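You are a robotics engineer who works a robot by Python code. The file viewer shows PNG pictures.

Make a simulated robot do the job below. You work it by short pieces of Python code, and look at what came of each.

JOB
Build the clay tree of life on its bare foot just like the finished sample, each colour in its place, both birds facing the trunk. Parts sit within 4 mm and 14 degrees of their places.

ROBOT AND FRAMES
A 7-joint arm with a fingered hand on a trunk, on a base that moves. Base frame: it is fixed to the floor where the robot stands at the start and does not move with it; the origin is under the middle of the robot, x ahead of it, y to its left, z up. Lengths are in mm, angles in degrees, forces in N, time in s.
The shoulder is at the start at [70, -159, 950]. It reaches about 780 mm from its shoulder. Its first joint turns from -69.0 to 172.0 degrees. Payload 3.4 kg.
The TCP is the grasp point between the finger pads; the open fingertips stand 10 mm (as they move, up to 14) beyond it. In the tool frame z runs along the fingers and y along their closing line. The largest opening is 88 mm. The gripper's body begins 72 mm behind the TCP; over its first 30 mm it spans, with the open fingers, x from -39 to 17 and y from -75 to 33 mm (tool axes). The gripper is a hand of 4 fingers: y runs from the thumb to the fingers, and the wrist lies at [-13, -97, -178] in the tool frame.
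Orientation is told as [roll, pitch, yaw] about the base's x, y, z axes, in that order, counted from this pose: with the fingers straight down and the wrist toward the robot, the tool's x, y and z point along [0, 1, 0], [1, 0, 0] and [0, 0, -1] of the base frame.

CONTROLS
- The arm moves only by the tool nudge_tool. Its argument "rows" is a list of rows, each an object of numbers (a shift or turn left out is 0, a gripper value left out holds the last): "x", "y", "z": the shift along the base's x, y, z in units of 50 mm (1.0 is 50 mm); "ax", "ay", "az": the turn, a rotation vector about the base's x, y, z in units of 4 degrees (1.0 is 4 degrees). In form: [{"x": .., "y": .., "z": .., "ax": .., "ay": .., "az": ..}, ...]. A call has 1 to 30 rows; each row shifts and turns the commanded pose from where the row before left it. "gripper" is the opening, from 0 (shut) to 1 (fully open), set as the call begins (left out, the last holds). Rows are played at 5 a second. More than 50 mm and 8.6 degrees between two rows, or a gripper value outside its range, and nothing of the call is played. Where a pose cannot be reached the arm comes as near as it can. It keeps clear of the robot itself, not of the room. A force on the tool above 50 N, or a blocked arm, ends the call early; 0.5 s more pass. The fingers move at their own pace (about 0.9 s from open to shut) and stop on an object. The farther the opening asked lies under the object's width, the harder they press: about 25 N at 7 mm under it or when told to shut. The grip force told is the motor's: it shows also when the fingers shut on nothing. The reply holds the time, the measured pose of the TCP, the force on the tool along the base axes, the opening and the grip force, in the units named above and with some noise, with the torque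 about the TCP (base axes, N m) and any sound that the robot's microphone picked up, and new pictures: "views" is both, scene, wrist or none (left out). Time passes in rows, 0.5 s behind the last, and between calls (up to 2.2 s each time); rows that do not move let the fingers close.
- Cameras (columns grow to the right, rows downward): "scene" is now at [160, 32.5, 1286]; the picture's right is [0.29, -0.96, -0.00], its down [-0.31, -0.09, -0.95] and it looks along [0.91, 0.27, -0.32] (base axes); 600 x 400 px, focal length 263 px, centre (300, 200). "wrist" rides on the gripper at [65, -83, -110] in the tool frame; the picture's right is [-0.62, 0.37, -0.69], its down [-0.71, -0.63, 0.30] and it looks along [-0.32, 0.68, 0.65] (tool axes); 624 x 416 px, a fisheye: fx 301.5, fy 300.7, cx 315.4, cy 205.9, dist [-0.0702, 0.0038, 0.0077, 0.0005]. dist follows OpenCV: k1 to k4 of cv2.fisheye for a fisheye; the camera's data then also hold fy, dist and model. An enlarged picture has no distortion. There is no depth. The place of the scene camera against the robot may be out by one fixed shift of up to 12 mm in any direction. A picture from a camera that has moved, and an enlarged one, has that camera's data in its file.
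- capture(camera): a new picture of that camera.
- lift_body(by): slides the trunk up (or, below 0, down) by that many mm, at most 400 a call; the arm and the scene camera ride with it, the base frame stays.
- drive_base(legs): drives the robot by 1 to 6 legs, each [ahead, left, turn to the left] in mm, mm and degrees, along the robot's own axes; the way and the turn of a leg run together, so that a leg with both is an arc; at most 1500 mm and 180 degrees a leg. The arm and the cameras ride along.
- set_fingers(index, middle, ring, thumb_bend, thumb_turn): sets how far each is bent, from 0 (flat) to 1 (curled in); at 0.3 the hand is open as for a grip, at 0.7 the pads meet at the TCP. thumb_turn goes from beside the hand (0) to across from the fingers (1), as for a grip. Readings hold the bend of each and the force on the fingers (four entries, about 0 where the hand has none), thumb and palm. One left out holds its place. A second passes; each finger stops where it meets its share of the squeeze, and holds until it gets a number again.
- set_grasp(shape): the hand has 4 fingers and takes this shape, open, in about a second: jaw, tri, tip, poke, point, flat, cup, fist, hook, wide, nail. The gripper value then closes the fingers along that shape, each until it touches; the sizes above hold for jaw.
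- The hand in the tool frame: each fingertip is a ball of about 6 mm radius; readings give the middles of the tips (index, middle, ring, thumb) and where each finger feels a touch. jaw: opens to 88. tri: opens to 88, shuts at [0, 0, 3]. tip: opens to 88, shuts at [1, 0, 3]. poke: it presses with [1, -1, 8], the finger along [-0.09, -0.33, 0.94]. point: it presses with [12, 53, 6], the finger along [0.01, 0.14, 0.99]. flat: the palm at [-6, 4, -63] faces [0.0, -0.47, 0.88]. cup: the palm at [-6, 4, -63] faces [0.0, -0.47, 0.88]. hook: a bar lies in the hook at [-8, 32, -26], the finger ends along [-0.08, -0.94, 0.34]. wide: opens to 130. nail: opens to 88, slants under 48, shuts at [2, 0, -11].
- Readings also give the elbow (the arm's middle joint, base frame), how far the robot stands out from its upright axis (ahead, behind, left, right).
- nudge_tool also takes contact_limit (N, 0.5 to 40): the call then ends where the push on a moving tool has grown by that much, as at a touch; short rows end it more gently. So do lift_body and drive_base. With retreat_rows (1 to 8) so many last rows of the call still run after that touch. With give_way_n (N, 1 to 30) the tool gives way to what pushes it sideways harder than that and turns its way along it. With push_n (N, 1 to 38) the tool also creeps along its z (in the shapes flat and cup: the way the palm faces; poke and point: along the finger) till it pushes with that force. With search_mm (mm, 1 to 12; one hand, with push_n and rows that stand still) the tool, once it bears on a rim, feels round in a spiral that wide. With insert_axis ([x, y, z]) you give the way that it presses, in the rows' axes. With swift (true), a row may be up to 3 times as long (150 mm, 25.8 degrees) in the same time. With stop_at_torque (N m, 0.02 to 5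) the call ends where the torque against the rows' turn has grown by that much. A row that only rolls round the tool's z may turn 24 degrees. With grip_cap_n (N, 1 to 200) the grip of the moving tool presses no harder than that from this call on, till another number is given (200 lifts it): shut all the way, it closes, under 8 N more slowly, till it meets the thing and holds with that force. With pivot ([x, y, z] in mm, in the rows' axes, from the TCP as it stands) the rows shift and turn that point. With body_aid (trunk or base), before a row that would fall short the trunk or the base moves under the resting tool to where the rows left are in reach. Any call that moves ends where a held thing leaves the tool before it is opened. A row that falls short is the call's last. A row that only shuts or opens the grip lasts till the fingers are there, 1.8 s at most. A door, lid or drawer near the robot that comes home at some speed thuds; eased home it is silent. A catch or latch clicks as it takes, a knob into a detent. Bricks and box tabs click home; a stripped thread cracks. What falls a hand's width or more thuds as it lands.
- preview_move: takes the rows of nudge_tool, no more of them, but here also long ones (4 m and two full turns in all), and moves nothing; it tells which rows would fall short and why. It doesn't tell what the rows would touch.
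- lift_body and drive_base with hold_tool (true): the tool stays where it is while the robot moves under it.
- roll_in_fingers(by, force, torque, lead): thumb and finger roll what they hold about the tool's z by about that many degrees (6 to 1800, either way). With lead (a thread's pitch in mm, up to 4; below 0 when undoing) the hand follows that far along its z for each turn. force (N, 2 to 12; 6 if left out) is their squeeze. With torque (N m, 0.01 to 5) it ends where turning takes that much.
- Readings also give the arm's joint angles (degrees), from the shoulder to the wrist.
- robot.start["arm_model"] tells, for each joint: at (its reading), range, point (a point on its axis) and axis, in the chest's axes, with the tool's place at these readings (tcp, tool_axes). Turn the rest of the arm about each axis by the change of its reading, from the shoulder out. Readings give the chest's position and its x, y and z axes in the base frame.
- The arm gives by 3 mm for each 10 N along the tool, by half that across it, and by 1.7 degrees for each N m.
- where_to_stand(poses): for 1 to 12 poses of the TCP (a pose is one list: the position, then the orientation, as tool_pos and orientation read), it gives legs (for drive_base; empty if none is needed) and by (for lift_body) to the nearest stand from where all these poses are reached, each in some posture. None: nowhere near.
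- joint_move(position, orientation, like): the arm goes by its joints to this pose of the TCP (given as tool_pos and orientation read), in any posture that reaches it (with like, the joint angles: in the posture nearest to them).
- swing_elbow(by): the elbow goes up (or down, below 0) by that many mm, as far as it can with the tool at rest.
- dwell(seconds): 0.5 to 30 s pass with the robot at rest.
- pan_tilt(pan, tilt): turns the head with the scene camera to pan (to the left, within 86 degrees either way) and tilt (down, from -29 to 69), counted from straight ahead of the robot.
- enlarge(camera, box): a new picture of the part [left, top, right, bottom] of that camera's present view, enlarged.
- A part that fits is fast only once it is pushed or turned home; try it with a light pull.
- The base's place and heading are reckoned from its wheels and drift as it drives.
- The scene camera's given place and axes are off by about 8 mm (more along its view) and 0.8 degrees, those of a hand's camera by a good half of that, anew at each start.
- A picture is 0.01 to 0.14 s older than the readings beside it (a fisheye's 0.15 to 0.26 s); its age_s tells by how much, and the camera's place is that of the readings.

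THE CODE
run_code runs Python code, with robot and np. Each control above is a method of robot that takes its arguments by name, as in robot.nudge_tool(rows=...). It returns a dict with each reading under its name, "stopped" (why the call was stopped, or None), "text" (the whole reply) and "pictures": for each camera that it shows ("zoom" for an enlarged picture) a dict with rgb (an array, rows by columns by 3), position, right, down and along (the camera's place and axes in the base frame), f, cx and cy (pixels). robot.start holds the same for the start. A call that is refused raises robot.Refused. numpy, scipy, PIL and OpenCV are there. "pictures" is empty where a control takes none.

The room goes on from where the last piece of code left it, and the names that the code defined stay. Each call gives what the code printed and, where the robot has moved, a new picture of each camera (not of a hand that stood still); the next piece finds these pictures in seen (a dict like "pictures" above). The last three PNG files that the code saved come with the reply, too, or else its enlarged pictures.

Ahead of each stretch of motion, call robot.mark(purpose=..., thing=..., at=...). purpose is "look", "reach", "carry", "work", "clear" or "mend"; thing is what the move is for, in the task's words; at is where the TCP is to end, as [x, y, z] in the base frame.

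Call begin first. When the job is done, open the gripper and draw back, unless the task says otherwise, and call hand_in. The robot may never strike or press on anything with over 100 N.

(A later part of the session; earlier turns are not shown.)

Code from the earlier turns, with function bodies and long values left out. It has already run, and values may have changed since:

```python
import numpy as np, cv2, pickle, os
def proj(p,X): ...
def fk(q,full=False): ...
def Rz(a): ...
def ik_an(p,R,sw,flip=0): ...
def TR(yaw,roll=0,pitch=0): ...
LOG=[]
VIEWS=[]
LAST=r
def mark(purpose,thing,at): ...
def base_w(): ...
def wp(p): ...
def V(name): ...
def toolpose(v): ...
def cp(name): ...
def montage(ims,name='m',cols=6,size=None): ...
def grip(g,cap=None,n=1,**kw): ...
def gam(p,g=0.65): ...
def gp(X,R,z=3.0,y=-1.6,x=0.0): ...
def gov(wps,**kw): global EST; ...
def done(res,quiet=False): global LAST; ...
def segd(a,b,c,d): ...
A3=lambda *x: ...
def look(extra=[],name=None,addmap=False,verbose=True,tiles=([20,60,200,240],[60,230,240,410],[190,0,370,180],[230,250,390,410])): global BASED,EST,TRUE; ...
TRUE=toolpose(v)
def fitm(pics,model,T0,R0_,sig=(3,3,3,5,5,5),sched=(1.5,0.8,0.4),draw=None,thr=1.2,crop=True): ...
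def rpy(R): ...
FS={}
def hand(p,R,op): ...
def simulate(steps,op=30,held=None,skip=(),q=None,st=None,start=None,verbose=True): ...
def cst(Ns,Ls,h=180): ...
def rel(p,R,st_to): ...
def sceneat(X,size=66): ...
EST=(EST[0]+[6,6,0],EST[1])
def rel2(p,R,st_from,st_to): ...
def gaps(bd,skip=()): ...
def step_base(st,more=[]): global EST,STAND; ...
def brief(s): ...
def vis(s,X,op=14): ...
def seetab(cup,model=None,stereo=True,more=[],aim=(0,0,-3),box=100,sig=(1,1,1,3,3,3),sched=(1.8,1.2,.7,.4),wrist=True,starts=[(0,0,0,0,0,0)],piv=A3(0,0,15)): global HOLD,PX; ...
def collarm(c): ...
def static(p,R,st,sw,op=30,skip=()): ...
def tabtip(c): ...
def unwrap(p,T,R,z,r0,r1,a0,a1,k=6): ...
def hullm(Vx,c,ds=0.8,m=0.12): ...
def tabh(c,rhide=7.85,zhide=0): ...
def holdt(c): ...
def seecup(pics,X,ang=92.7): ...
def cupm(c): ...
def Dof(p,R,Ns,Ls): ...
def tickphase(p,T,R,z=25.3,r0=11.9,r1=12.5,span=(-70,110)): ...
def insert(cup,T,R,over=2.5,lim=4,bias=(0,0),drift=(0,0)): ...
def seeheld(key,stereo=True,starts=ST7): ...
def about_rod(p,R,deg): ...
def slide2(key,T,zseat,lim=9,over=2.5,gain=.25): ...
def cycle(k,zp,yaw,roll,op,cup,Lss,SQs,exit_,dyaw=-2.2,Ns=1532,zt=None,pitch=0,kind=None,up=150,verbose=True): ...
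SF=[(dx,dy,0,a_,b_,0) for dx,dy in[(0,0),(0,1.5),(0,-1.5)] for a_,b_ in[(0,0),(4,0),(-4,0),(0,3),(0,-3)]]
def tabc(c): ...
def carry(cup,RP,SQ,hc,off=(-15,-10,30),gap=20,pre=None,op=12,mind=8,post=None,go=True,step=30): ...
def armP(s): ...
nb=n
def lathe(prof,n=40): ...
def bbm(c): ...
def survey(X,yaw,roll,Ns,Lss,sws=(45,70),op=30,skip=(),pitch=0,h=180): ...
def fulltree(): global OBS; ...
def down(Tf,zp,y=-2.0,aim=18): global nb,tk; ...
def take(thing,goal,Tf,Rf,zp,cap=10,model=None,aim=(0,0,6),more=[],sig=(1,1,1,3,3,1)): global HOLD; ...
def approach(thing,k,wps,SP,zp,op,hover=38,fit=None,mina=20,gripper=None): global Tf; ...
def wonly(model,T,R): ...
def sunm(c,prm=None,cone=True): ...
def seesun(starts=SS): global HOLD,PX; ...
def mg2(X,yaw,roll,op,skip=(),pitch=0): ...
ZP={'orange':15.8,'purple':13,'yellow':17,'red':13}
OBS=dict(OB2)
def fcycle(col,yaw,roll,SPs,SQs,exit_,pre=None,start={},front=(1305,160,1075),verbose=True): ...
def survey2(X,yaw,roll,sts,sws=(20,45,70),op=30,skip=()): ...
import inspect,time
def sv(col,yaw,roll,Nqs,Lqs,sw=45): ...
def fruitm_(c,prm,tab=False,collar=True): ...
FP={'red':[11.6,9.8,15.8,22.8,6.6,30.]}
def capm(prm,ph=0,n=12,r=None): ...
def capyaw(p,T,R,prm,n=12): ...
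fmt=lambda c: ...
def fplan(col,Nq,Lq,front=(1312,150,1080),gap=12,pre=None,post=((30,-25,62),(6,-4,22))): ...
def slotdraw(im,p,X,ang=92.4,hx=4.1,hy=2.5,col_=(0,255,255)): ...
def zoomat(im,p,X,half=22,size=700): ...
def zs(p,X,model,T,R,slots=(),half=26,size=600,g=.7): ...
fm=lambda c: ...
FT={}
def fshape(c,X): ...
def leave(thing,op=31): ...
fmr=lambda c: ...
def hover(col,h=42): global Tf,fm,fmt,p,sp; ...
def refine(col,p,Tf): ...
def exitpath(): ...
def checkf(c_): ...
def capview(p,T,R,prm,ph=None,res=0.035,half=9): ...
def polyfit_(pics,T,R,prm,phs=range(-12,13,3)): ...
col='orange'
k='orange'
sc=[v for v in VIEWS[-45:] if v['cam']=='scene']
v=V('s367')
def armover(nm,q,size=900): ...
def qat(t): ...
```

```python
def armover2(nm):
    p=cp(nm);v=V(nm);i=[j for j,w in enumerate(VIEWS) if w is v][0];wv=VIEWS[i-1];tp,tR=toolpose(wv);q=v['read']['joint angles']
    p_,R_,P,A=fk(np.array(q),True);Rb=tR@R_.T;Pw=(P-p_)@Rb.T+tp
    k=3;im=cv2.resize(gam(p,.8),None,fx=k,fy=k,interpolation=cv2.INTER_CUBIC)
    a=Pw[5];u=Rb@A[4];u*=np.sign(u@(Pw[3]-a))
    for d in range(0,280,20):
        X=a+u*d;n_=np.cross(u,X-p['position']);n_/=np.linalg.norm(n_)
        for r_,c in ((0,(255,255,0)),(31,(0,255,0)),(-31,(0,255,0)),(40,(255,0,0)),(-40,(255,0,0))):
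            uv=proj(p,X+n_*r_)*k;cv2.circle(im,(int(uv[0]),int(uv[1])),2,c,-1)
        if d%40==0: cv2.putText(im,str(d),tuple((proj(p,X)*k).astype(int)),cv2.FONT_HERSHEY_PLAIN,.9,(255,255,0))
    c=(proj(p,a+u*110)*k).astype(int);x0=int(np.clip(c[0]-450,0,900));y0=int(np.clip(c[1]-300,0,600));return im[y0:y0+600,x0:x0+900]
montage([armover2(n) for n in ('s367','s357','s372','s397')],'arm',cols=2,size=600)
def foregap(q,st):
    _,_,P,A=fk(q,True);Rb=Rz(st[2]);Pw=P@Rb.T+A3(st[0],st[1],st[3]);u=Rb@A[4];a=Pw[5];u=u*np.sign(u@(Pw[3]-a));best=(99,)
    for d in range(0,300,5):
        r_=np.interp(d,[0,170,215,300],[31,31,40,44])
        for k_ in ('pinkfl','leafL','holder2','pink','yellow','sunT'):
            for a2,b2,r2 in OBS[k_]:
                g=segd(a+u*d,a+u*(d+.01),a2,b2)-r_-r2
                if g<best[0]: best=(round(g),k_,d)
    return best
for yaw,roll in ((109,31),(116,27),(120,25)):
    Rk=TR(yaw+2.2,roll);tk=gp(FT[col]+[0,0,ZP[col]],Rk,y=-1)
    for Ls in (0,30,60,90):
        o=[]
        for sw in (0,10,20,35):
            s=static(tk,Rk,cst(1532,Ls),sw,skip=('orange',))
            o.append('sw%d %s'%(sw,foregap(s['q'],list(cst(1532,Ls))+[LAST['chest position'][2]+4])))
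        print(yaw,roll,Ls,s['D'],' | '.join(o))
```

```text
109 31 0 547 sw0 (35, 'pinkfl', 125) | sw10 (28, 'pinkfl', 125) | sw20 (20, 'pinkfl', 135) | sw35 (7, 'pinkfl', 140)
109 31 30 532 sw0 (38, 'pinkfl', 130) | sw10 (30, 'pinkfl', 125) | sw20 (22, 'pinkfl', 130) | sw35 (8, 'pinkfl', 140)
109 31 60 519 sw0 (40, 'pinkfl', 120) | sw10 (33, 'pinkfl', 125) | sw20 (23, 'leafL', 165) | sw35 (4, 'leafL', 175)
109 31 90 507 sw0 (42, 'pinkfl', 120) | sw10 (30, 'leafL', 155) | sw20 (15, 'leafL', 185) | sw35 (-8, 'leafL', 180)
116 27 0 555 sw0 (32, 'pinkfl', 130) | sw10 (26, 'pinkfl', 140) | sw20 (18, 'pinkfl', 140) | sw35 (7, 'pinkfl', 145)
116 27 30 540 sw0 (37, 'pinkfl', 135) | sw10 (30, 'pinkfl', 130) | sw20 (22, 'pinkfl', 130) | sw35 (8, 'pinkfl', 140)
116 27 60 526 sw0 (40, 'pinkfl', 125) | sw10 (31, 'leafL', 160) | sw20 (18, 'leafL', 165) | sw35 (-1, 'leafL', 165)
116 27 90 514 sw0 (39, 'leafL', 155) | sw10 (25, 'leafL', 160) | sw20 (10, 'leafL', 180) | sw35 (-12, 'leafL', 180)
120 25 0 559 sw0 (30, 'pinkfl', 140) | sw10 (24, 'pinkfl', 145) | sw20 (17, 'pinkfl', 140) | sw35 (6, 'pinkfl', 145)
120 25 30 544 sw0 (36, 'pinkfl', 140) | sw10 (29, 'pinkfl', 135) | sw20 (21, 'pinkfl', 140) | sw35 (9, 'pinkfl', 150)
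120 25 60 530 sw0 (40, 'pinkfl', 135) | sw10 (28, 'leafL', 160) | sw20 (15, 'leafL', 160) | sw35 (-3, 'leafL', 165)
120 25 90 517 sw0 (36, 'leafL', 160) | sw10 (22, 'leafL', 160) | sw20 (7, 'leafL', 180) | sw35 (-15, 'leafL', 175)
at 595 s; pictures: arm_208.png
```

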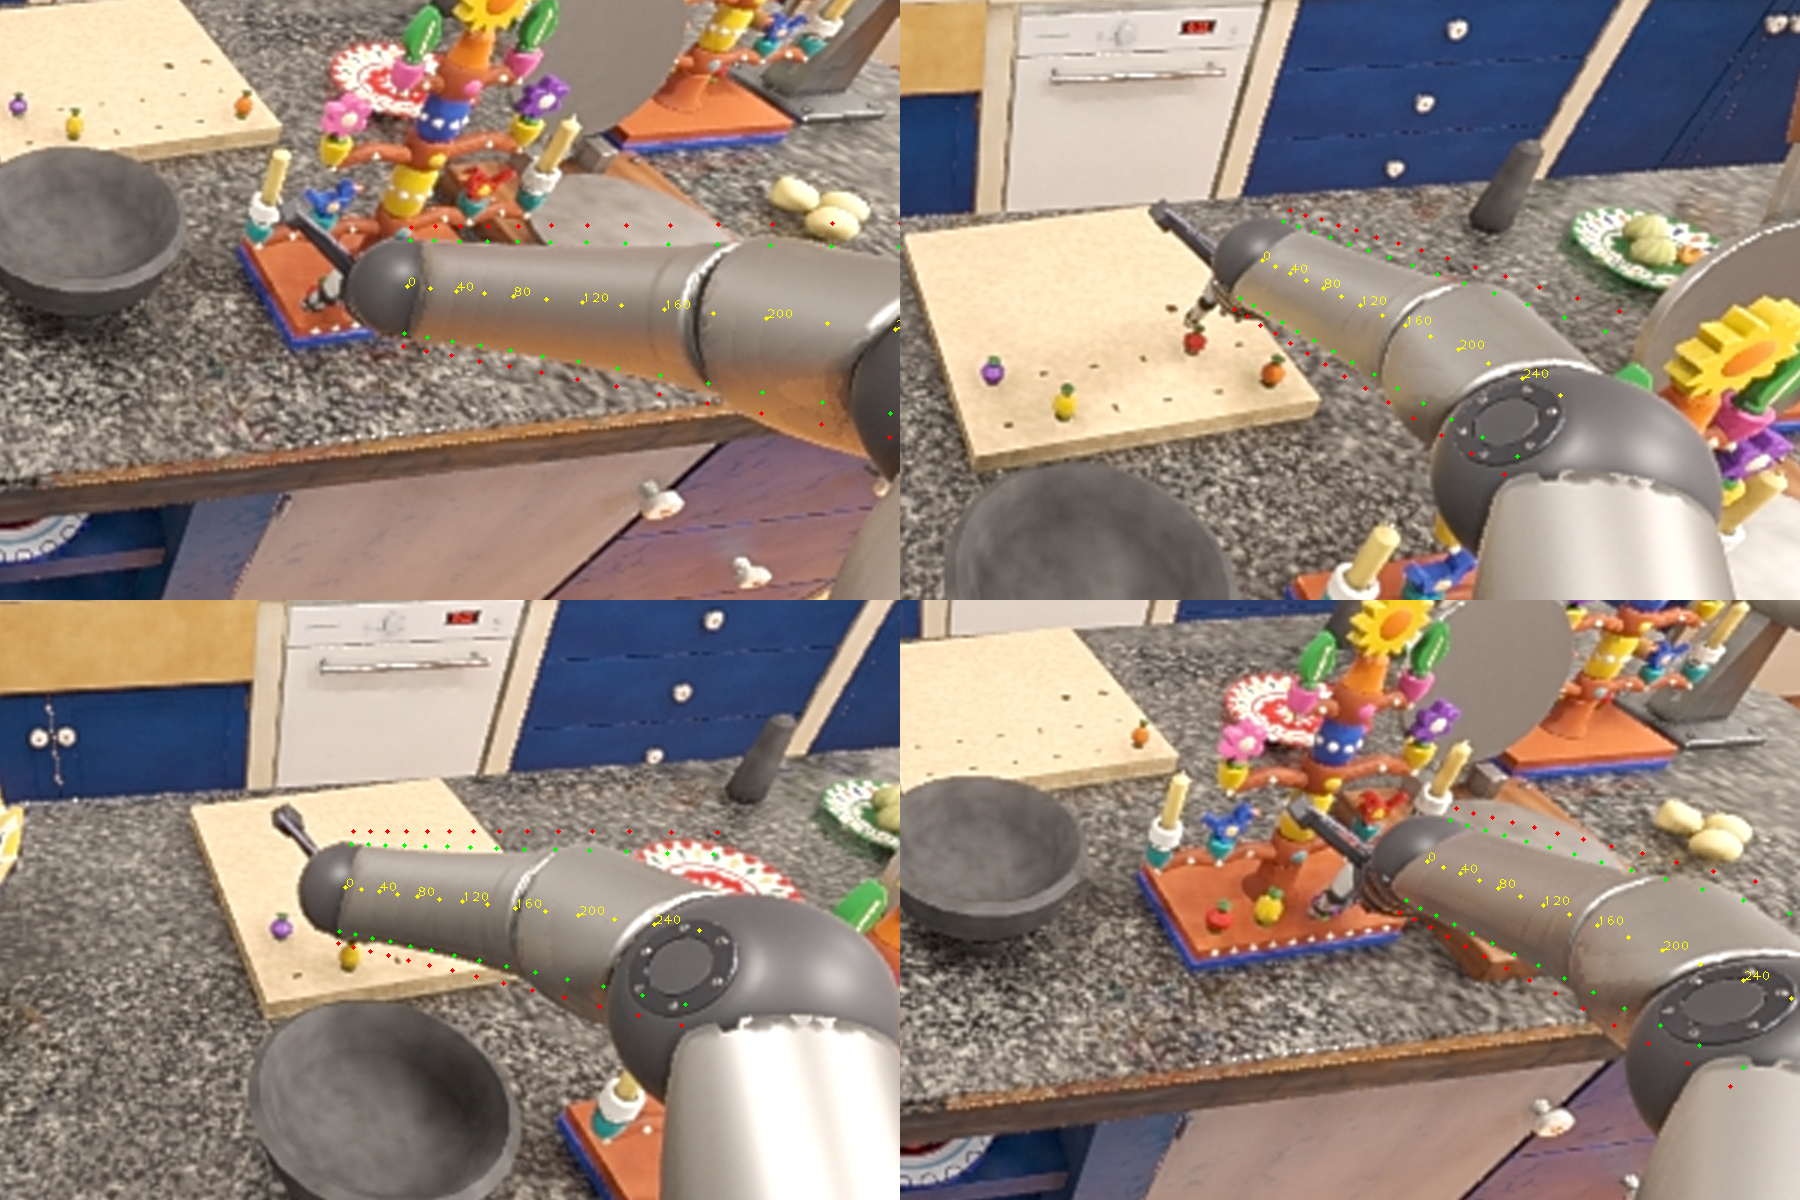

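```python
src=inspect.getsource(simulate).replace("bd['fore']=(P[3],P[5],38)","u_=Rz(st[2])@fk(q,True)[3][4];u_=u_*np.sign(u_@(P[3]-P[5]));bd['fore']=(P[5],P[5]+u_*175,31);bd['fore2']=(P[5]+u_*205,P[3],42)")
exec(src)
exec(inspect.getsource(gaps).replace("('upper','fore','flange','cam')","('upper','fore','fore2','flange','cam')"))
e=exitpath();s0=simulate([(EST[0],EST[1])]+e,op=31,verbose=False)
for yaw,roll in ((113,29),(117,27)):
  Rk=TR(yaw+2.2,roll);tk=gp(FT[col]+[0,0,ZP[col]],Rk,y=-1);Rp=TR(yaw,roll);tpl=gp(FS[col]+[0,0,ZP[col]],Rp,y=-1)
  for Ls in (35,55):
    SP=cst(1532,Ls);w=rel((960,150,1085),Rk,SP)
    wps=[(A3(1312,280,1055),TR(116,24)),(A3(1290,165,1080),TR(116,27)),w]
    s1=simulate(wps+[('base',SP)],op=31,q=s0['q'],start=s0['start'],verbose=False);print(yaw,roll,Ls,w[0].round(),brief(s1))
    for swg in (10,0):
        s=simulate([('swivel',swg),(tk+[2,-40,70],Rk),(tk+[0,0,44],Rk),(tk,Rk)],op=31,skip=(k,),q=s1['q'],st=s1['st'],start=s1['start'],verbose=False);print('   early swing',swg,brief(s),s['sw'])
    s=simulate([(tk+[6,-75,70],Rk),('swivel',8),(tk+[0,-10,50],Rk),(tk+[0,0,40],Rk),(tk,Rk)],op=31,skip=(k,),q=s1['q'],st=s1['st'],start=s1['start'],verbose=False);print('   late swing',brief(s),s['sw'])
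    SQ=cst(1810,110);w2=rel2((1305,215,1080),Rp,SP,SQ)
    s2=simulate([(tk+[0,0,26],Rk),(tk+[5,-70,62],Rk),('swivel',42),w2,('base',SQ),(tpl+[60,-70,80],Rp),(tpl+[14,-2,45],Rp),(tpl+[0,0,24],Rp),(tpl,Rp)],op=20,q=s['q'],st=s['st'],start=s['start'],skip=(k,),verbose=False)
    print('      SQ',w2[0].round(),brief(s2),s2['sw'],vis(s2,FS[col]+[0,0,-8],18),s2['gaps'])
```

```text
113 29 35 [1232.  175. 1085.] mm (21, 1) D 504 head 336 arm [] [(3, 'holder2', 'middle3')] sw 36 q [135, 31, 20, 89, -100, -42, 133]
   early swing 10 mm (31, 1) D 534 head 291 arm [(20, 'pinkfl', 'fore')] [(6, 'floor', 'middle1')] sw 22 q [110, 37, 10, 55, -73, -15, 100] [10, 22, 27, 22]
   early swing 0 mm (29, 2) D 534 head 271 arm [(24, 'pinkfl', 'fore')] [(6, 'floor', 'middle1')] sw 18 q [110, 35, 6, 55, -67, -13, 97] [0, 16, 23, 18]
   late swing mm (35, 1) D 534 head 341 arm [(24, 'pinkfl', 'fore')] [(6, 'floor', 'middle1')] sw 18 q [110, 35, 6, 55, -68, -14, 98] [37, 8, 22, 23, 18]
      SQ [1027.  140. 1080.] mm (24, 1) D 532 head 344 arm [(18, 'yellow', 'cam')] [(-9, 'holder2', 'middle3'), (4, 'floor', 'middle1')] sw 37 q [111, 49, 22, 57, -89, -20, 100] [21, 7, 42, 45, 45, 50, 42, 40, 37] [(4, 'thumb1'), (6, 'thumb2')] {'ARM-pinkfl': (27, 'fore'), 'ARM-pink': (28, 'cam'), 'ARM-leafL': (27, 'fore'), 'holder2': (-9, 'middle3'), 'pinkfl': (25, 'palm-24'), 'ARM-bbead': (20, 'cam'), 'ARM-rod': (30, 'cam'), 'teal': (17, 'index2'), 'ARM-yellow': (18, 'cam'), 'holder1': (25, 'index3'), 'Fpurple': (15, 'thumb1'), 'ARM-ybead': (30, 'cam'), 'floor': (4, 'middle1')}
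113 29 55 [1231.  155. 1085.] mm (21, 1) D 504 head 336 arm [] [(21, 'holder2', 'middle3')] sw 36 q [135, 29, 22, 90, -100, -43, 135]
   early swing 10 mm (31, 1) D 525 head 285 arm [(24, 'leafL', 'fore')] [(6, 'floor', 'middle1')] sw 17 q [113, 33, 4, 60, -78, -13, 111] [10, 19, 23, 17]
   early swing 0 mm (27, 2) D 525 head 264 arm [(30, 'leafL', 'fore')] [(6, 'floor', 'middle1')] sw 12 q [113, 31, 0, 60, -71, -11, 108] [0, 13, 18, 12]
   late swing mm (36, 1) D 525 head 336 arm [(27, 'leafL', 'fore')] [(6, 'floor', 'middle1')] sw 14 q [113, 32, 2, 60, -75, -12, 109] [36, 8, 19, 20, 14]
      SQ [1027.  160. 1080.] mm (24, 1) D 530 head 339 arm [(18, 'yellow', 'cam')] [(-11, 'holder2', 'middle2'), (4, 'floor', 'middle1')] sw 37 q [111, 49, 22, 57, -89, -21, 100] [18, 7, 42, 46, 46, 51, 43, 40, 37] [(4, 'thumb1'), (6, 'thumb2')] {'ARM-pinkfl': (32, 'fore'), 'ARM-pink': (28, 'cam'), 'ARM-leafL': (27, 'fore'), 'holder2': (-11, 'middle2'), 'pinkfl': (15, 'palm-24'), 'yellow': (24, 'middle3'), 'ARM-bbead': (20, 'cam'), 'ARM-rod': (30, 'cam'), 'teal': (17, 'index2'), 'ARM-yellow': (18, 'cam'), 'holder1': (25, 'index3'), 'Fpurple': (15, 'thumb1'), 'ARM-ybead': (30, 'cam'), 'floor': (4, 'middle1')}
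117 27 35 [1232.  175. 1085.] mm (21, 1) D 504 head 336 arm [] [(4, 'holder2', 'middle3')] sw 37 q [135, 32, 20, 88, -98, -40, 125]
   early swing 10 mm (31, 1) D 538 head 292 arm [(16, 'leafL', 'fore')] [(6, 'floor', 'middle1')] sw 26 q [109, 39, 15, 53, -67, -17, 85] [10, 25, 30, 26]
   early swing 0 mm (29, 2) D 538 head 273 arm [(20, 'pinkfl', 'fore')] [(6, 'floor', 'middle1')] sw 22 q [109, 37, 10, 53, -61, -15, 82] [0, 19, 26, 22]
   late swing mm (35, 1) D 538 head 342 arm [(21, 'pinkfl', 'fore')] [(6, 'floor', 'middle1')] sw 21 q [109, 37, 9, 53, -58, -15, 81] [38, 8, 22, 24, 21]
      SQ [1027.  140. 1080.] mm (23, 1) D 536 head 343 arm [(20, 'yellow', 'cam')] [(-11, 'holder2', 'middle3'), (5, 'floor', 'middle1')] sw 39 q [109, 50, 24, 55, -81, -21, 87] [23, 8, 42, 45, 45, 49, 44, 42, 39] [(3, 'thumb1'), (6, 'thumb2')] {'ARM-pinkfl': (25, 'fore'), 'ARM-pink': (28, 'fore'), 'ARM-leafL': (23, 'fore'), 'holder2': (-11, 'middle3'), 'pinkfl': (21, 'palm-24'), 'ARM-bbead': (21, 'cam'), 'teal': (15, 'index2'), 'ARM-rod': (32, 'cam'), 'ARM-yellow': (20, 'cam'), 'holder1': (22, 'index3'), 'Fpurple': (16, 'thumb1'), 'ARM-ybead': (31, 'cam'), 'floor': (5, 'middle1')}
117 27 55 [1231.  155. 1085.] mm (21, 1) D 504 head 336 arm [] [(22, 'holder2', 'middle3')] sw 36 q [135, 30, 22, 89, -98, -42, 128]
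   early swing 10 mm (31, 1) D 529 head 286 arm [(15, 'leafL', 'fore')] [(6, 'floor', 'middle1')] sw 22 q [112, 36, 9, 58, -72, -15, 96] [10, 22, 27, 22]
   early swing 0 mm (28, 2) D 529 head 265 arm [(21, 'leafL', 'fore')] [(6, 'floor', 'middle1')] sw 17 q [112, 34, 5, 58, -65, -13, 93] [0, 16, 22, 17]
   late swing mm (36, 1) D 529 head 338 arm [(20, 'leafL', 'fore')] [(6, 'floor', 'middle1')] sw 18 q [112, 34, 5, 58, -66, -13, 93] [37, 8, 21, 22, 18]
      SQ [1027.  160. 1080.] mm (24, 1) D 534 head 341 arm [(20, 'leafL', 'fore')] [(-14, 'holder2', 'middle2'), (5, 'floor', 'middle1')] sw 39 q [109, 50, 25, 55, -81, -21, 87] [21, 7, 42, 45, 45, 50, 44, 42, 39] [(3, 'thumb1'), (6, 'thumb2')] {'ARM-pinkfl': (30, 'fore'), 'ARM-pink': (28, 'fore'), 'ARM-leafL': (20, 'fore'), 'holder2': (-14, 'middle2'), 'pinkfl': (13, 'palm-24'), 'yellow': (23, 'middle3'), 'ARM-bbead': (21, 'cam'), 'teal': (15, 'index2'), 'ARM-rod': (32, 'cam'), 'ARM-yellow': (20, 'cam'), 'holder1': (22, 'index3'), 'Fpurple': (16, 'thumb1'), 'ARM-ybead': (31, 'cam'), 'floor': (5, 'middle1')}
at 595 s; pictures: none, as the robot has not moved
```

```python
Rk=TR(115.2,29);tk=gp(FT[col]+[0,0,ZP[col]],Rk,y=-1)
SP=cst(1532,52);w=rel((960,145,1085),Rk,SP)
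e=leave('purple fruit');gov(e,step=14,blend=8,hold=1);ims=checkf('purple')
wps=[(A3(1315,290,1055),TR(116,24)),(A3(1295,160,1080),TR(115.5,27)),w]
s=simulate(wps+[('base',SP)],op=31,verbose=False);print(w[0].round(),brief(s),s['gaps'])
assert min([x[0] for k_,x in s['gaps'].items() if k_!='floor']+[99])>=18
mark('reach','orange fruit',tk);gov(wps,step=30,rstep=7,blend=30);step_base(SP)
montage(ims,'hov',cols=4,size=450)
q=np.array(LAST['joint angles']);P=fk(q,True)[2];pc=fk(q)[:2]
for sw in (10,5,0):
    q2=min(ik_an(*pc,sw)[0],key=lambda o:np.abs(o[3]-q).sum())[3];print(sw,'dz',fk(q2,True)[2][3][2]-P[3][2])
    s=simulate([('swivel',sw),(tk+[2,-40,66],Rk),(tk+[0,0,44],Rk),(tk,Rk)],op=31,skip=(k,),verbose=False);print(brief(s),s['sw'])
```

```text
t596.5 W [1248.1  396.3  964.9] [116.   21.9   0.7] F [-0.5  0.1  0.9] op 30.7 gf 0.1 q [111, 47, 20, 55, -78, -24, 84] sw 36 cz 1208.8  
   tips [[8.6, 22.4, 3.6], [-7.3, 20.9, 3.0], [-20.7, -6.2, -47.1], [-0.8, -23.7, 1.2]] ff [0.1, 0.0, 0.0, 0.0, 0.1, 0.1] tq [-0.01, 0.0, 0.01]
t598.1 W [1278.4  413.6 1016.5] [116.   21.9   0.6] F [-0.6  0.8  0.3] op 30.8 gf 0.1 q [127, 53, 13, 65, -81, -28, 82] sw 41 cz 1208.8  
purple [0.45 0.01 0.04] [-0.2  -0.15 92.4 ] 0.96
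[1231.  153. 1085.] mm (20, 1) D 504 head 332 arm [] [(23, 'holder2', 'middle3')] sw 34 q [135, 28, 20, 90, -99, -42, 135] {'holder2': (23, 'middle3')}
t601.0 W [1233.8  154.1 1082.3] [114.9  29.   -0.2] F [ 0.4 -0.1  0.8] op 30.8 gf 0.0 q [136, 29, 21, 91, -101, -43, 135] sw 36 cz 1207.5  
t603.3 W [ 961.3  140.8 1082.2] [115.4  29.   -0.2] F [-0.7 -0.8  0.9] op 30.8 gf 0.1 q [136, 29, 21, 91, -101, -44, 136] sw 36 cz 1208.2  
base [1599.9 -109.2 -179.5] wanted [1601.9 -106.6  180. ] [665.0, 259.0, 266.0, 360.0]
rebased [0.  1.6] base [1601.7 -108.9 -179.5]
v300 n 3037 tool [ 962.89  140.5  1086.97] [115.35  29.05  -0.09] true-read [0.  0.  4.8]
10 dz 31.513079077424493
mm (30, 1) D 526 head 283 arm [(24, 'leafL', 'fore')] [(6, 'floor', 'middle1')] sw 18 q [113, 35, 5, 59, -78, -14, 109] [10, 19, 24, 18]
5 dz 33.60485863135247
mm (30, 1) D 526 head 272 arm [(26, 'leafL', 'fore')] [(6, 'floor', 'middle1')] sw 16 q [113, 34, 3, 59, -75, -13, 107] [5, 16, 22, 16]
0 dz 34.30135403446434
mm (27, 2) D 526 head 261 arm [(29, 'leafL', 'fore')] [(6, 'floor', 'middle1')] sw 13 q [113, 32, 1, 59, -71, -11, 106] [0, 13, 20, 13]
at 603 s; pictures: scene, wrist, hov_209.png
```

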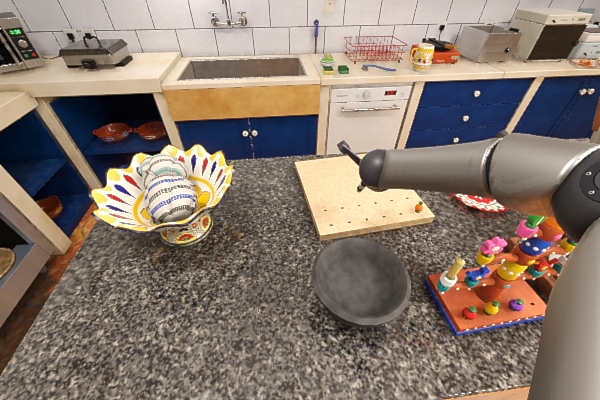

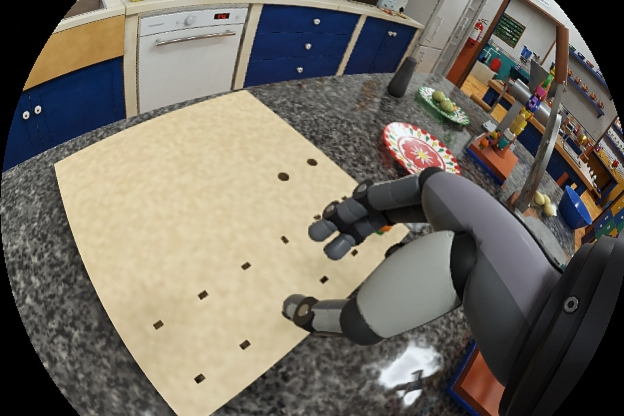

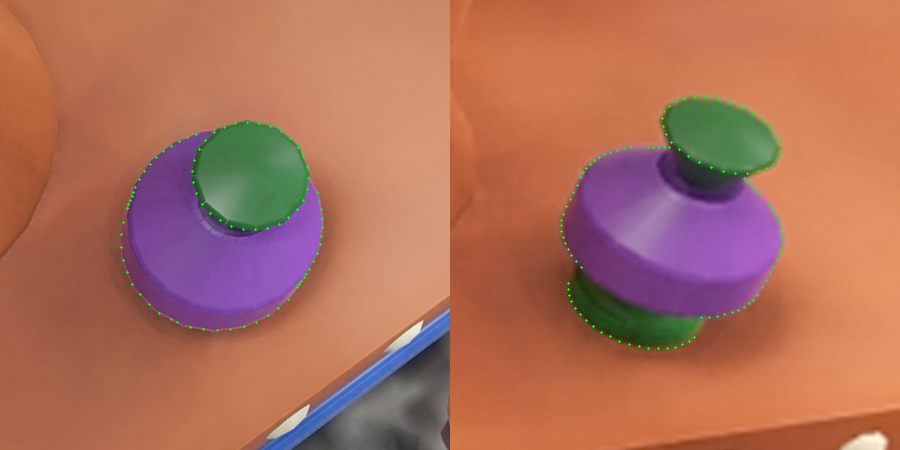

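```python
r=done(robot.swing_elbow(by=35.0));print(r['text'][-300:])
wps=[(tk+[2,-45,68],Rk),(tk+[0,0,46],Rk)]
s=simulate(wps+[(tk,Rk)],op=31,skip=(k,),verbose=False);print(brief(s),s['sw'],s['gaps'])
s=simulate(wps,op=31,verbose=False);print(brief(s),s['sw'],s['gaps'])
```

```text
t604.5 W [ 962.7  141.  1082.4] [115.3  29.1  -0.2] F [-0.1 -0.8  0.2] op 30.8 gf 0.1 q [140, 12, 3, 91, -84, -27, 137] sw 11 cz 1208.8  
0, 1400.4]
trunk travel left (down, up): [-831.0, 9.0]
robot x, y, heading: [1600.7, 403.8, -166.9]
stands out: [664.0, 259.0, 266.0, 312.0]
chest position: [1600.6, 406.4, 1208.8]
chest axes: [[-0.9744, -0.2247, -0.0008], [0.2247, -0.9744, 0.0012], [-0.001, 0.001, 1.0]]
head pan, tilt: [-8.0, 42.0]
mm (31, 1) D 526 head 293 arm [(23, 'leafL', 'fore')] [(6, 'floor', 'middle1')] sw 18 q [112, 35, 6, 59, -79, -14, 109] [19, 25, 18] {'ARM-leafL': (23, 'fore'), 'ARM-pink': (29, 'fore'), 'ARM-pinkfl': (25, 'fore'), 'floor': (6, 'middle1')}
mm (31, 1) D 519 head 293 arm [(24, 'leafL', 'fore')] [(20, 'orange', 'middle1')] sw 25 q [120, 38, 8, 62, -77, -19, 102] [19, 25] {'orange': (20, 'middle1'), 'ARM-leafL': (24, 'fore'), 'ARM-pink': (38, 'fore')}
at 605 s; pictures: scene, wrist
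```

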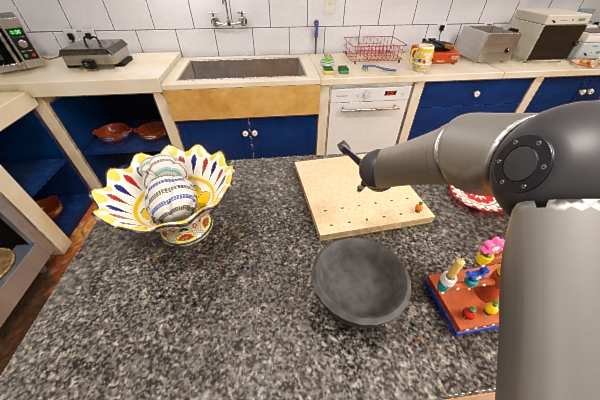

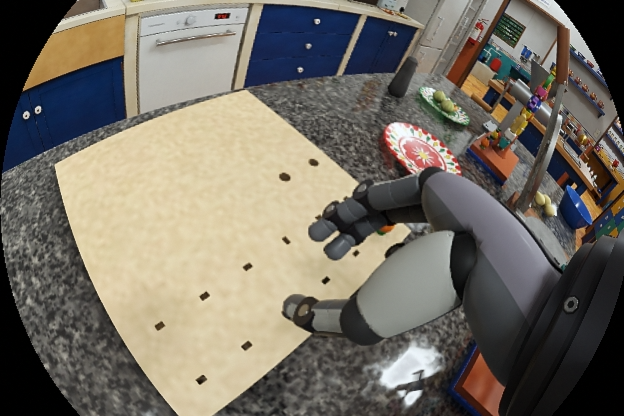

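```python
gov(wps,step=20,blend=15,hold=2)
Tf=FT[col].copy();n=look([(Tf+[0,0,18],110)]);print(TRUE[0]-tk);sp=sceneat(Tf+[0,0,18],44);p=cp(n+'_0')
T_,R_,i_=fitm([p,sp],fm,Tf,Rz(94.6),sig=(2,2,.3,1,1,.01),sched=(1.5,1,.6,.4),thr=.5);print((T_-Tf).round(2),rpy(R_),i_['inl']);Tf=T_
s=simulate([(tk,Rk)],op=31,skip=(k,),verbose=False);print(brief(s),s['gaps'])
montage([zs(q,T_+[0,0,16],fm,T_,R_,half=28,size=500) for q in (p,sp)],'hov')
```

```text
t607.4 W [ 943.8  332.3 1009.5] [115.3  29.   -0.2] F [-0.1  0.4 -0. ] op 30.8 gf 0.1 q [121, 35, 4, 63, -75, -17, 103] sw 22 cz 1208.8  
rebased [0.  4.1] base [1600.  -112.5 -179.5]
v301 n 3103 tool [ 942.16  328.57 1014.05] [115.43  28.99  -0.02] true-read [0.  0.  4.6]
[ 1.5  -1.9  45.82]
[0.93 0.87 1.36] [-1.54 -0.32 94.6 ] 0.65
mm (52, 1) D 526 head 346 arm [(26, 'leafL', 'fore')] [(6, 'floor', 'middle1')] sw 17 q [113, 35, 4, 59, -76, -13, 107] {'ARM-pinkfl': (26, 'fore'), 'ARM-pink': (31, 'fore'), 'ARM-leafL': (26, 'fore'), 'floor': (6, 'middle1')}
at 607 s; pictures: scene, wrist, hov_210.png
```

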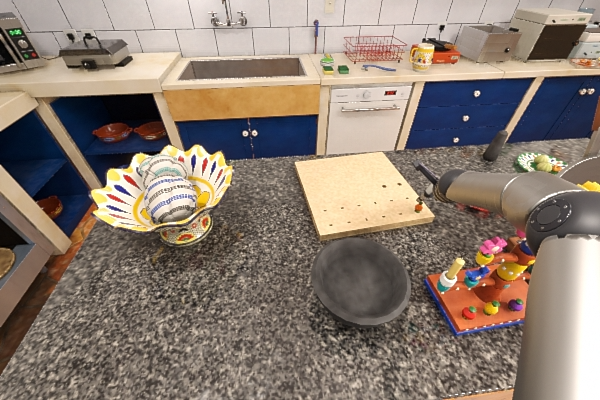

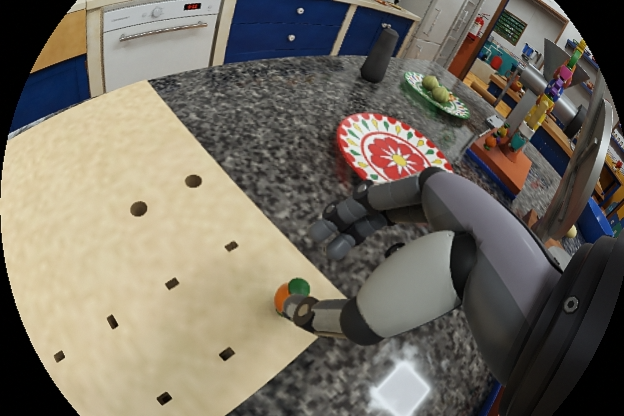

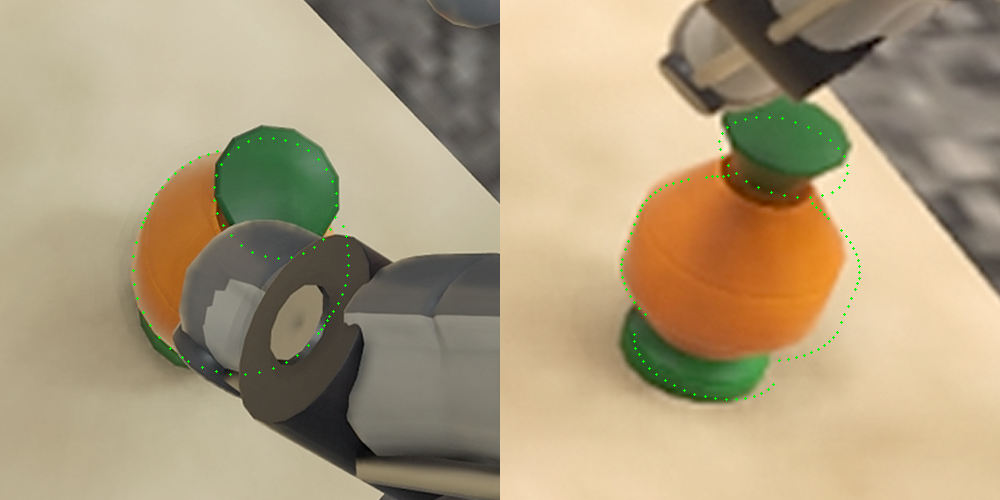

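```python
fm=lambda c:fruitm_(c,FP[col]);Tf=FT[col].copy()
T_,R_,i_=fitm([p,sp],fm,Tf,Rz(94.6),sig=(2,2,.3,1,1,.01),sched=(1.5,1,.6,.4),thr=.5);print(col,(T_-Tf).round(2),rpy(R_),i_['inl'])
assert np.linalg.norm(T_-Tf)<1.3 and i_['inl']>.75
ims=[zs(q,T_+[0,0,16],fm,T_,R_,half=28,size=500) for q in (p,sp)]
Tf=T_;im=down(Tf,ZP[col],y=-1.0)
p=cp(nb+'_0');Tg=refine(col,p,Tf);print(polyfit_([p],Tg,Rz(94.6),FP[col],(-3,0,3)),TRUE[1].T@(Tg+[0,0,ZP[col]]-TRUE[0]))
montage(ims+[zs(p,Tg+[0,0,16],fm,Tg,Rz(94.6),half=32,size=500)],'dn',size=500)
s=simulate([(EST[0],EST[1])],op=31,skip=(k,),verbose=False);print(s['gaps'])
```

```text
orange [-0.41  0.13 -0.22] [ 0.99 -0.89 94.59] 0.82
t609.9 W [938.8 329.1 961.2] [114.8  29.   -0.1] F [ 0.1 -0.4 -0.7] op 30.8 gf 0.0 q [112, 34, 4, 59, -79, -13, 110] sw 17 cz 1208.2  
v303 n 2383 tool [939.69 330.72 967.69] [114.9   28.98   0.04] true-read [0.9 1.6 6.5]
[-0.56  0.12 -0.32] None [0.0, 0.1, 0.1, 0.0, 0.0, 0.0] part in tool [-0.25 -1.35  2.5 ]
[ 0.52 -0.38 -0.  ] [-0.06 -0.11 94.6 ] [10.82 11.2  19.63 27.99  6.72 34.79] {'n': 80, 'inl': 0.91}
[(48, -0.3), (48, -0.3), (48, -0.2)] [-0.52 -1.91  2.35]
{'floor': (5, 'middle1'), 'ARM-pinkfl': (25, 'fore'), 'ARM-pink': (30, 'fore'), 'ARM-leafL': (26, 'fore')}
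at 610 s; pictures: scene, wrist, dn_211.png
```

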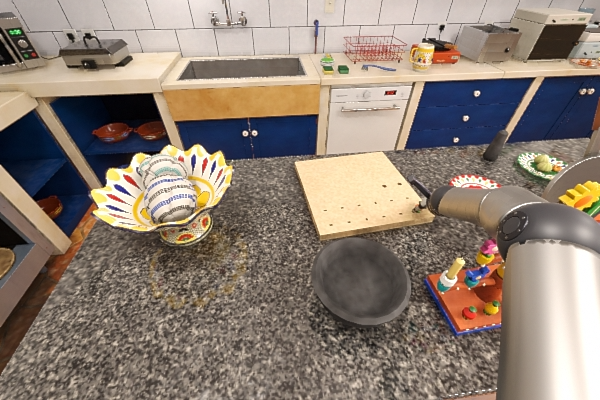

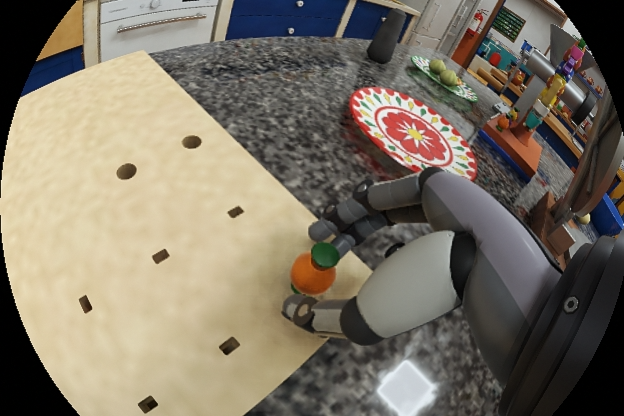

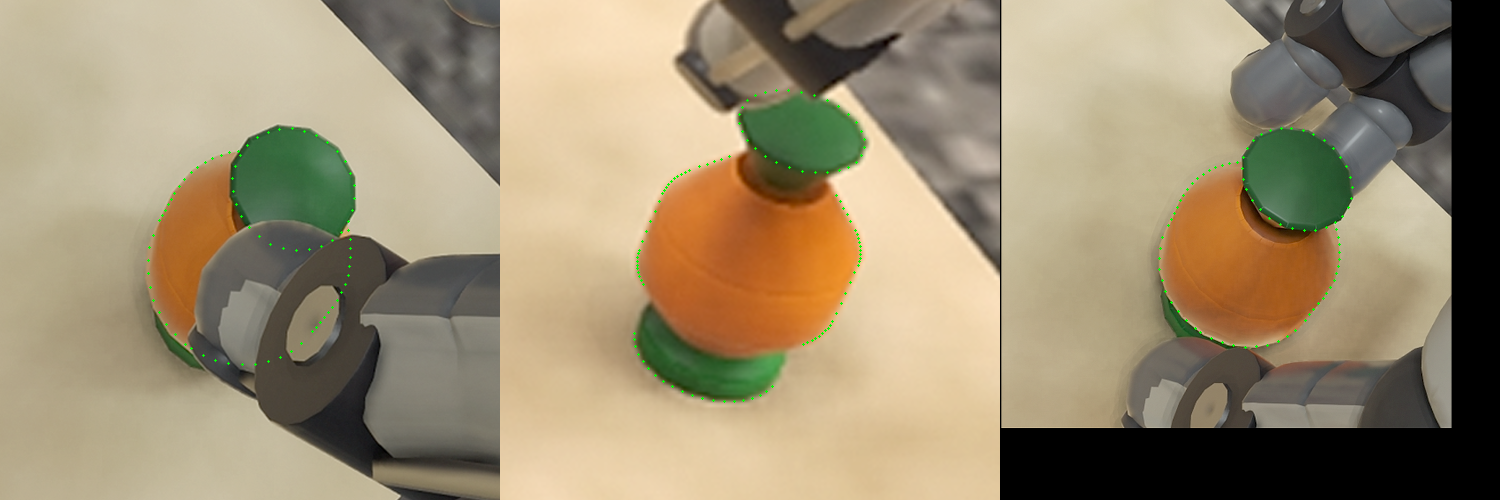

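```python
Rp=TR(113,29);tpl=gp(FS[col]+[0,0,ZP[col]],Rp,y=-1);p0=EST[0].copy();b=list(base_w())
for lift in ((0,0,62),(0,-30,62),(0,-50,62),(-15,-50,80),(0,-70,90)):
  for swg in (None,30,40):
    for Nq,Lq in ((1810,80),):
        SQ=cst(Nq,Lq);w2=rel((1305,168,1080),Rp,SQ)
        st1=[(p0+[0,0,22],EST[1]),(p0+np.array(lift,float),EST[1])]+([('swivel',swg)] if swg else [])
        s2=simulate(st1+[w2,('base',SQ),(A3(1312,330,1052),Rp),(tpl+[20,-3,45],Rp),(tpl+[0,0,24],Rp),(tpl,Rp)],op=18,skip=(k,),verbose=False)
        print(lift,swg,w2[0].round(),s2['mm'],round(s2['D']),round(s2['head']),s2['sw'],{k_:x[0] for k_,x in s2['gaps'].items() if k_ in('ARM-leafL','ARM-pinkfl','holder2','ARM-pink')},s2['q'].round())
```

```text
(0, 0, 62) None [1023.  129. 1080.] (-8, 7) 547 251 [22, 27, 8, 8, 11, -27, -34, -33] {'ARM-pinkfl': 28, 'ARM-pink': 28, 'ARM-leafL': 24, 'holder2': 25} [ 102.   22.  -38.   47. -107.   20.  179.]
(0, 0, 62) 30 [1023.  129. 1080.] (17, 7) 547 279 [22, 27, 30, 17, 17, 19, 32, 33, 31] {'ARM-pinkfl': 28, 'ARM-pink': 28, 'ARM-leafL': 24, 'holder2': 25} [107.  47.  19.  47. -65. -18.  79.]
(0, 0, 62) 40 [1023.  129. 1080.] (21, 1) 547 334 [22, 27, 40, 38, 38, 42, 40, 39, 37] {'ARM-pinkfl': 28, 'ARM-pink': 28, 'ARM-leafL': 12, 'holder2': 25} [105.  49.  26.  47. -72. -20.  81.]
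(0, -30, 62) None [1023.  129. 1080.] (-9, 7) 547 244 [22, 21, 6, 6, 10, -25, -33, -32] {'ARM-pinkfl': 28, 'ARM-pink': 28, 'ARM-leafL': 24, 'holder2': 25} [ 102.   23.  -37.   47. -109.   20.  179.]
(0, -30, 62) 30 [1023.  129. 1080.] (19, 7) 547 305 [22, 21, 30, 25, 25, 28, 34, 35, 33] {'ARM-pinkfl': 28, 'ARM-pink': 28, 'ARM-leafL': 24, 'holder2': 25} [106.  48.  21.  47. -67. -19.  79.]
(0, -30, 62) 40 [1023.  129. 1080.] (22, 1) 547 338 [22, 21, 40, 41, 41, 46, 42, 41, 38] {'ARM-pinkfl': 28, 'ARM-pink': 28, 'ARM-leafL': 24, 'holder2': 25} [105.  50.  27.  47. -74. -21.  81.]
(0, -50, 62) None [1023.  129. 1080.] (-9, 7) 547 241 [22, 18, 5, 5, 9, -25, -32, -31] {'ARM-pinkfl': 28, 'ARM-pink': 28, 'ARM-leafL': 24, 'holder2': 25} [ 102.   23.  -36.   47. -110.   19.  179.]
(0, -50, 62) 30 [1023.  129. 1080.] (20, 7) 547 312 [22, 18, 30, 28, 28, 31, 35, 36, 34] {'ARM-pinkfl': 28, 'ARM-pink': 28, 'ARM-leafL': 24, 'holder2': 25} [106.  48.  22.  47. -68. -19.  80.]
(0, -50, 62) 40 [1023.  129. 1080.] (22, 1) 547 340 [22, 18, 40, 42, 42, 47, 42, 41, 39] {'ARM-pinkfl': 28, 'ARM-pink': 28, 'ARM-leafL': 24, 'holder2': 25} [105.  50.  27.  47. -74. -21.  82.]
(-15, -50, 80) None [1023.  129. 1080.] (-9, 7) 547 243 [22, 23, 6, 6, 10, -25, -33, -32] {'ARM-pinkfl': 28, 'ARM-pink': 28, 'ARM-leafL': 24, 'holder2': 25} [ 102.   23.  -37.   47. -109.   20.  179.]
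(-15, -50, 80) 30 [1023.  129. 1080.] (18, 7) 547 294 [22, 23, 30, 22, 22, 24, 33, 34, 32] {'ARM-pinkfl': 28, 'ARM-pink': 28, 'ARM-leafL': 24, 'holder2': 25} [106.  48.  20.  47. -66. -18.  79.]
(-15, -50, 80) 40 [1023.  129. 1080.] (22, 1) 547 336 [22, 23, 40, 39, 39, 44, 41, 40, 38] {'ARM-pinkfl': 28, 'ARM-pink': 28, 'ARM-leafL': 24, 'holder2': 25} [105.  50.  26.  47. -73. -20.  81.]
(0, -70, 90) None [1023.  129. 1080.] (-9, 7) 547 241 [22, 19, 5, 5, 9, -25, -32, -31] {'ARM-pinkfl': 28, 'ARM-pink': 28, 'ARM-leafL': 24, 'holder2': 25} [ 102.   23.  -36.   47. -110.   20.  179.]
(0, -70, 90) 30 [1023.  129. 1080.] (19, 7) 547 305 [22, 19, 30, 25, 25, 28, 34, 35, 33] {'ARM-pinkfl': 28, 'ARM-pink': 28, 'ARM-leafL': 24, 'holder2': 25} [106.  48.  21.  47. -67. -19.  79.]
(0, -70, 90) 40 [1023.  129. 1080.] (22, 1) 547 336 [22, 19, 40, 39, 39, 44, 41, 40, 38] {'ARM-pinkfl': 28, 'ARM-pink': 28, 'ARM-leafL': 24, 'holder2': 25} [105.  50.  26.  47. -73. -20.  81.]
at 610 s; pictures: none, as the robot has not moved
```

```python
HOLD=(TRUE[1].T@(Tg-TRUE[0]),TRUE[1].T@Rz(94.6))
grip(0,10,n=2);mark('carry','orange fruit',tpl);p0=EST[0].copy()
gov([(p0+[0,0,24],None),(p0+[0,-42,62],None)],step=11,blend=4,hold=2)
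T,R,ims=seetab(Tg,fmt,aim=(0,0,17),box=104,sig=(1,1,1,3,3,.01),piv=A3(0,0,ZP[col]),starts=SF);print(LAST['finger forces'])
print(polyfit_([PX[0]],T,R,FP[col],(-6,-3,0,3,6)),HOLD[0])
montage([zs(PX[0],T+[0,0,15],fmt,T,R,half=30),zs(PX[1],T+[0,0,6],fmt,T,R,half=32)],'tk',size=700)
OBS.pop('orange',None)
q=np.array(LAST['joint angles']);P=fk(q,True)[2];pc=fk(q)[:2]
for sw in (34,38,42,46):
    q2=min(ik_an(*pc,sw)[0],key=lambda o:np.abs(o[3]-q).sum())[3];s=simulate([('swivel',sw)],op=18,verbose=False);print(sw,'dz',fk(q2,True)[2][3][2]-P[3][2],s['gaps'])
```

```text
t611.8 W [938.8 328.7 961.3] [114.8  29.   -0.1] F [ 0.2 -0.3  0.1] op 16.7 gf 8.5 q [112, 34, 4, 59, -79, -13, 110] sw 17 cz 1208.2  
   tips [[6.8, 11.8, 3.2], [-7.3, 13.4, 2.2], [-20.7, -6.3, -52.8], [-0.5, -16.1, 2.0]] ff [3.8, 2.3, 0.0, 0.0, 7.1, 0.0] tq [-0.04, -0.02, -0.02]
t614.2 W [ 939.9  286.2 1025.6] [114.8  29.   -0.1] F [ 0.1  0.1 -0.3] op 16.7 gf 10.3 q [125, 28, 0, 70, -78, -18, 114] sw 17 cz 1208.2  
v304 collar-cup [ -1.46 -39.84  63.18] tip-cup [ -1.93 -40.1   48.89] rpy [ 1.95  0.87 94.54] moved [-0.79  1.21  1.07] 197 0.82
[5.8, 3.8, 0.0, 0.1, 9.6, 0.0]
[(43, -0.7), (44, -0.7), (45, -0.6), (44, -0.6), (45, -0.1)] [-7.28 -0.47 14.99]
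34 dz -18.374998649410045 {'ARM-leafL': (45, 'fore')}
38 dz -24.185337565996264 {'ARM-leafL': (39, 'fore')}
42 dz -30.53962066394304 {'ARM-leafL': (34, 'fore')}
46 dz -37.40687624559659 {'ARM-leafL': (29, 'fore')}
at 614 s; pictures: scene, wrist, tk_212.png
```

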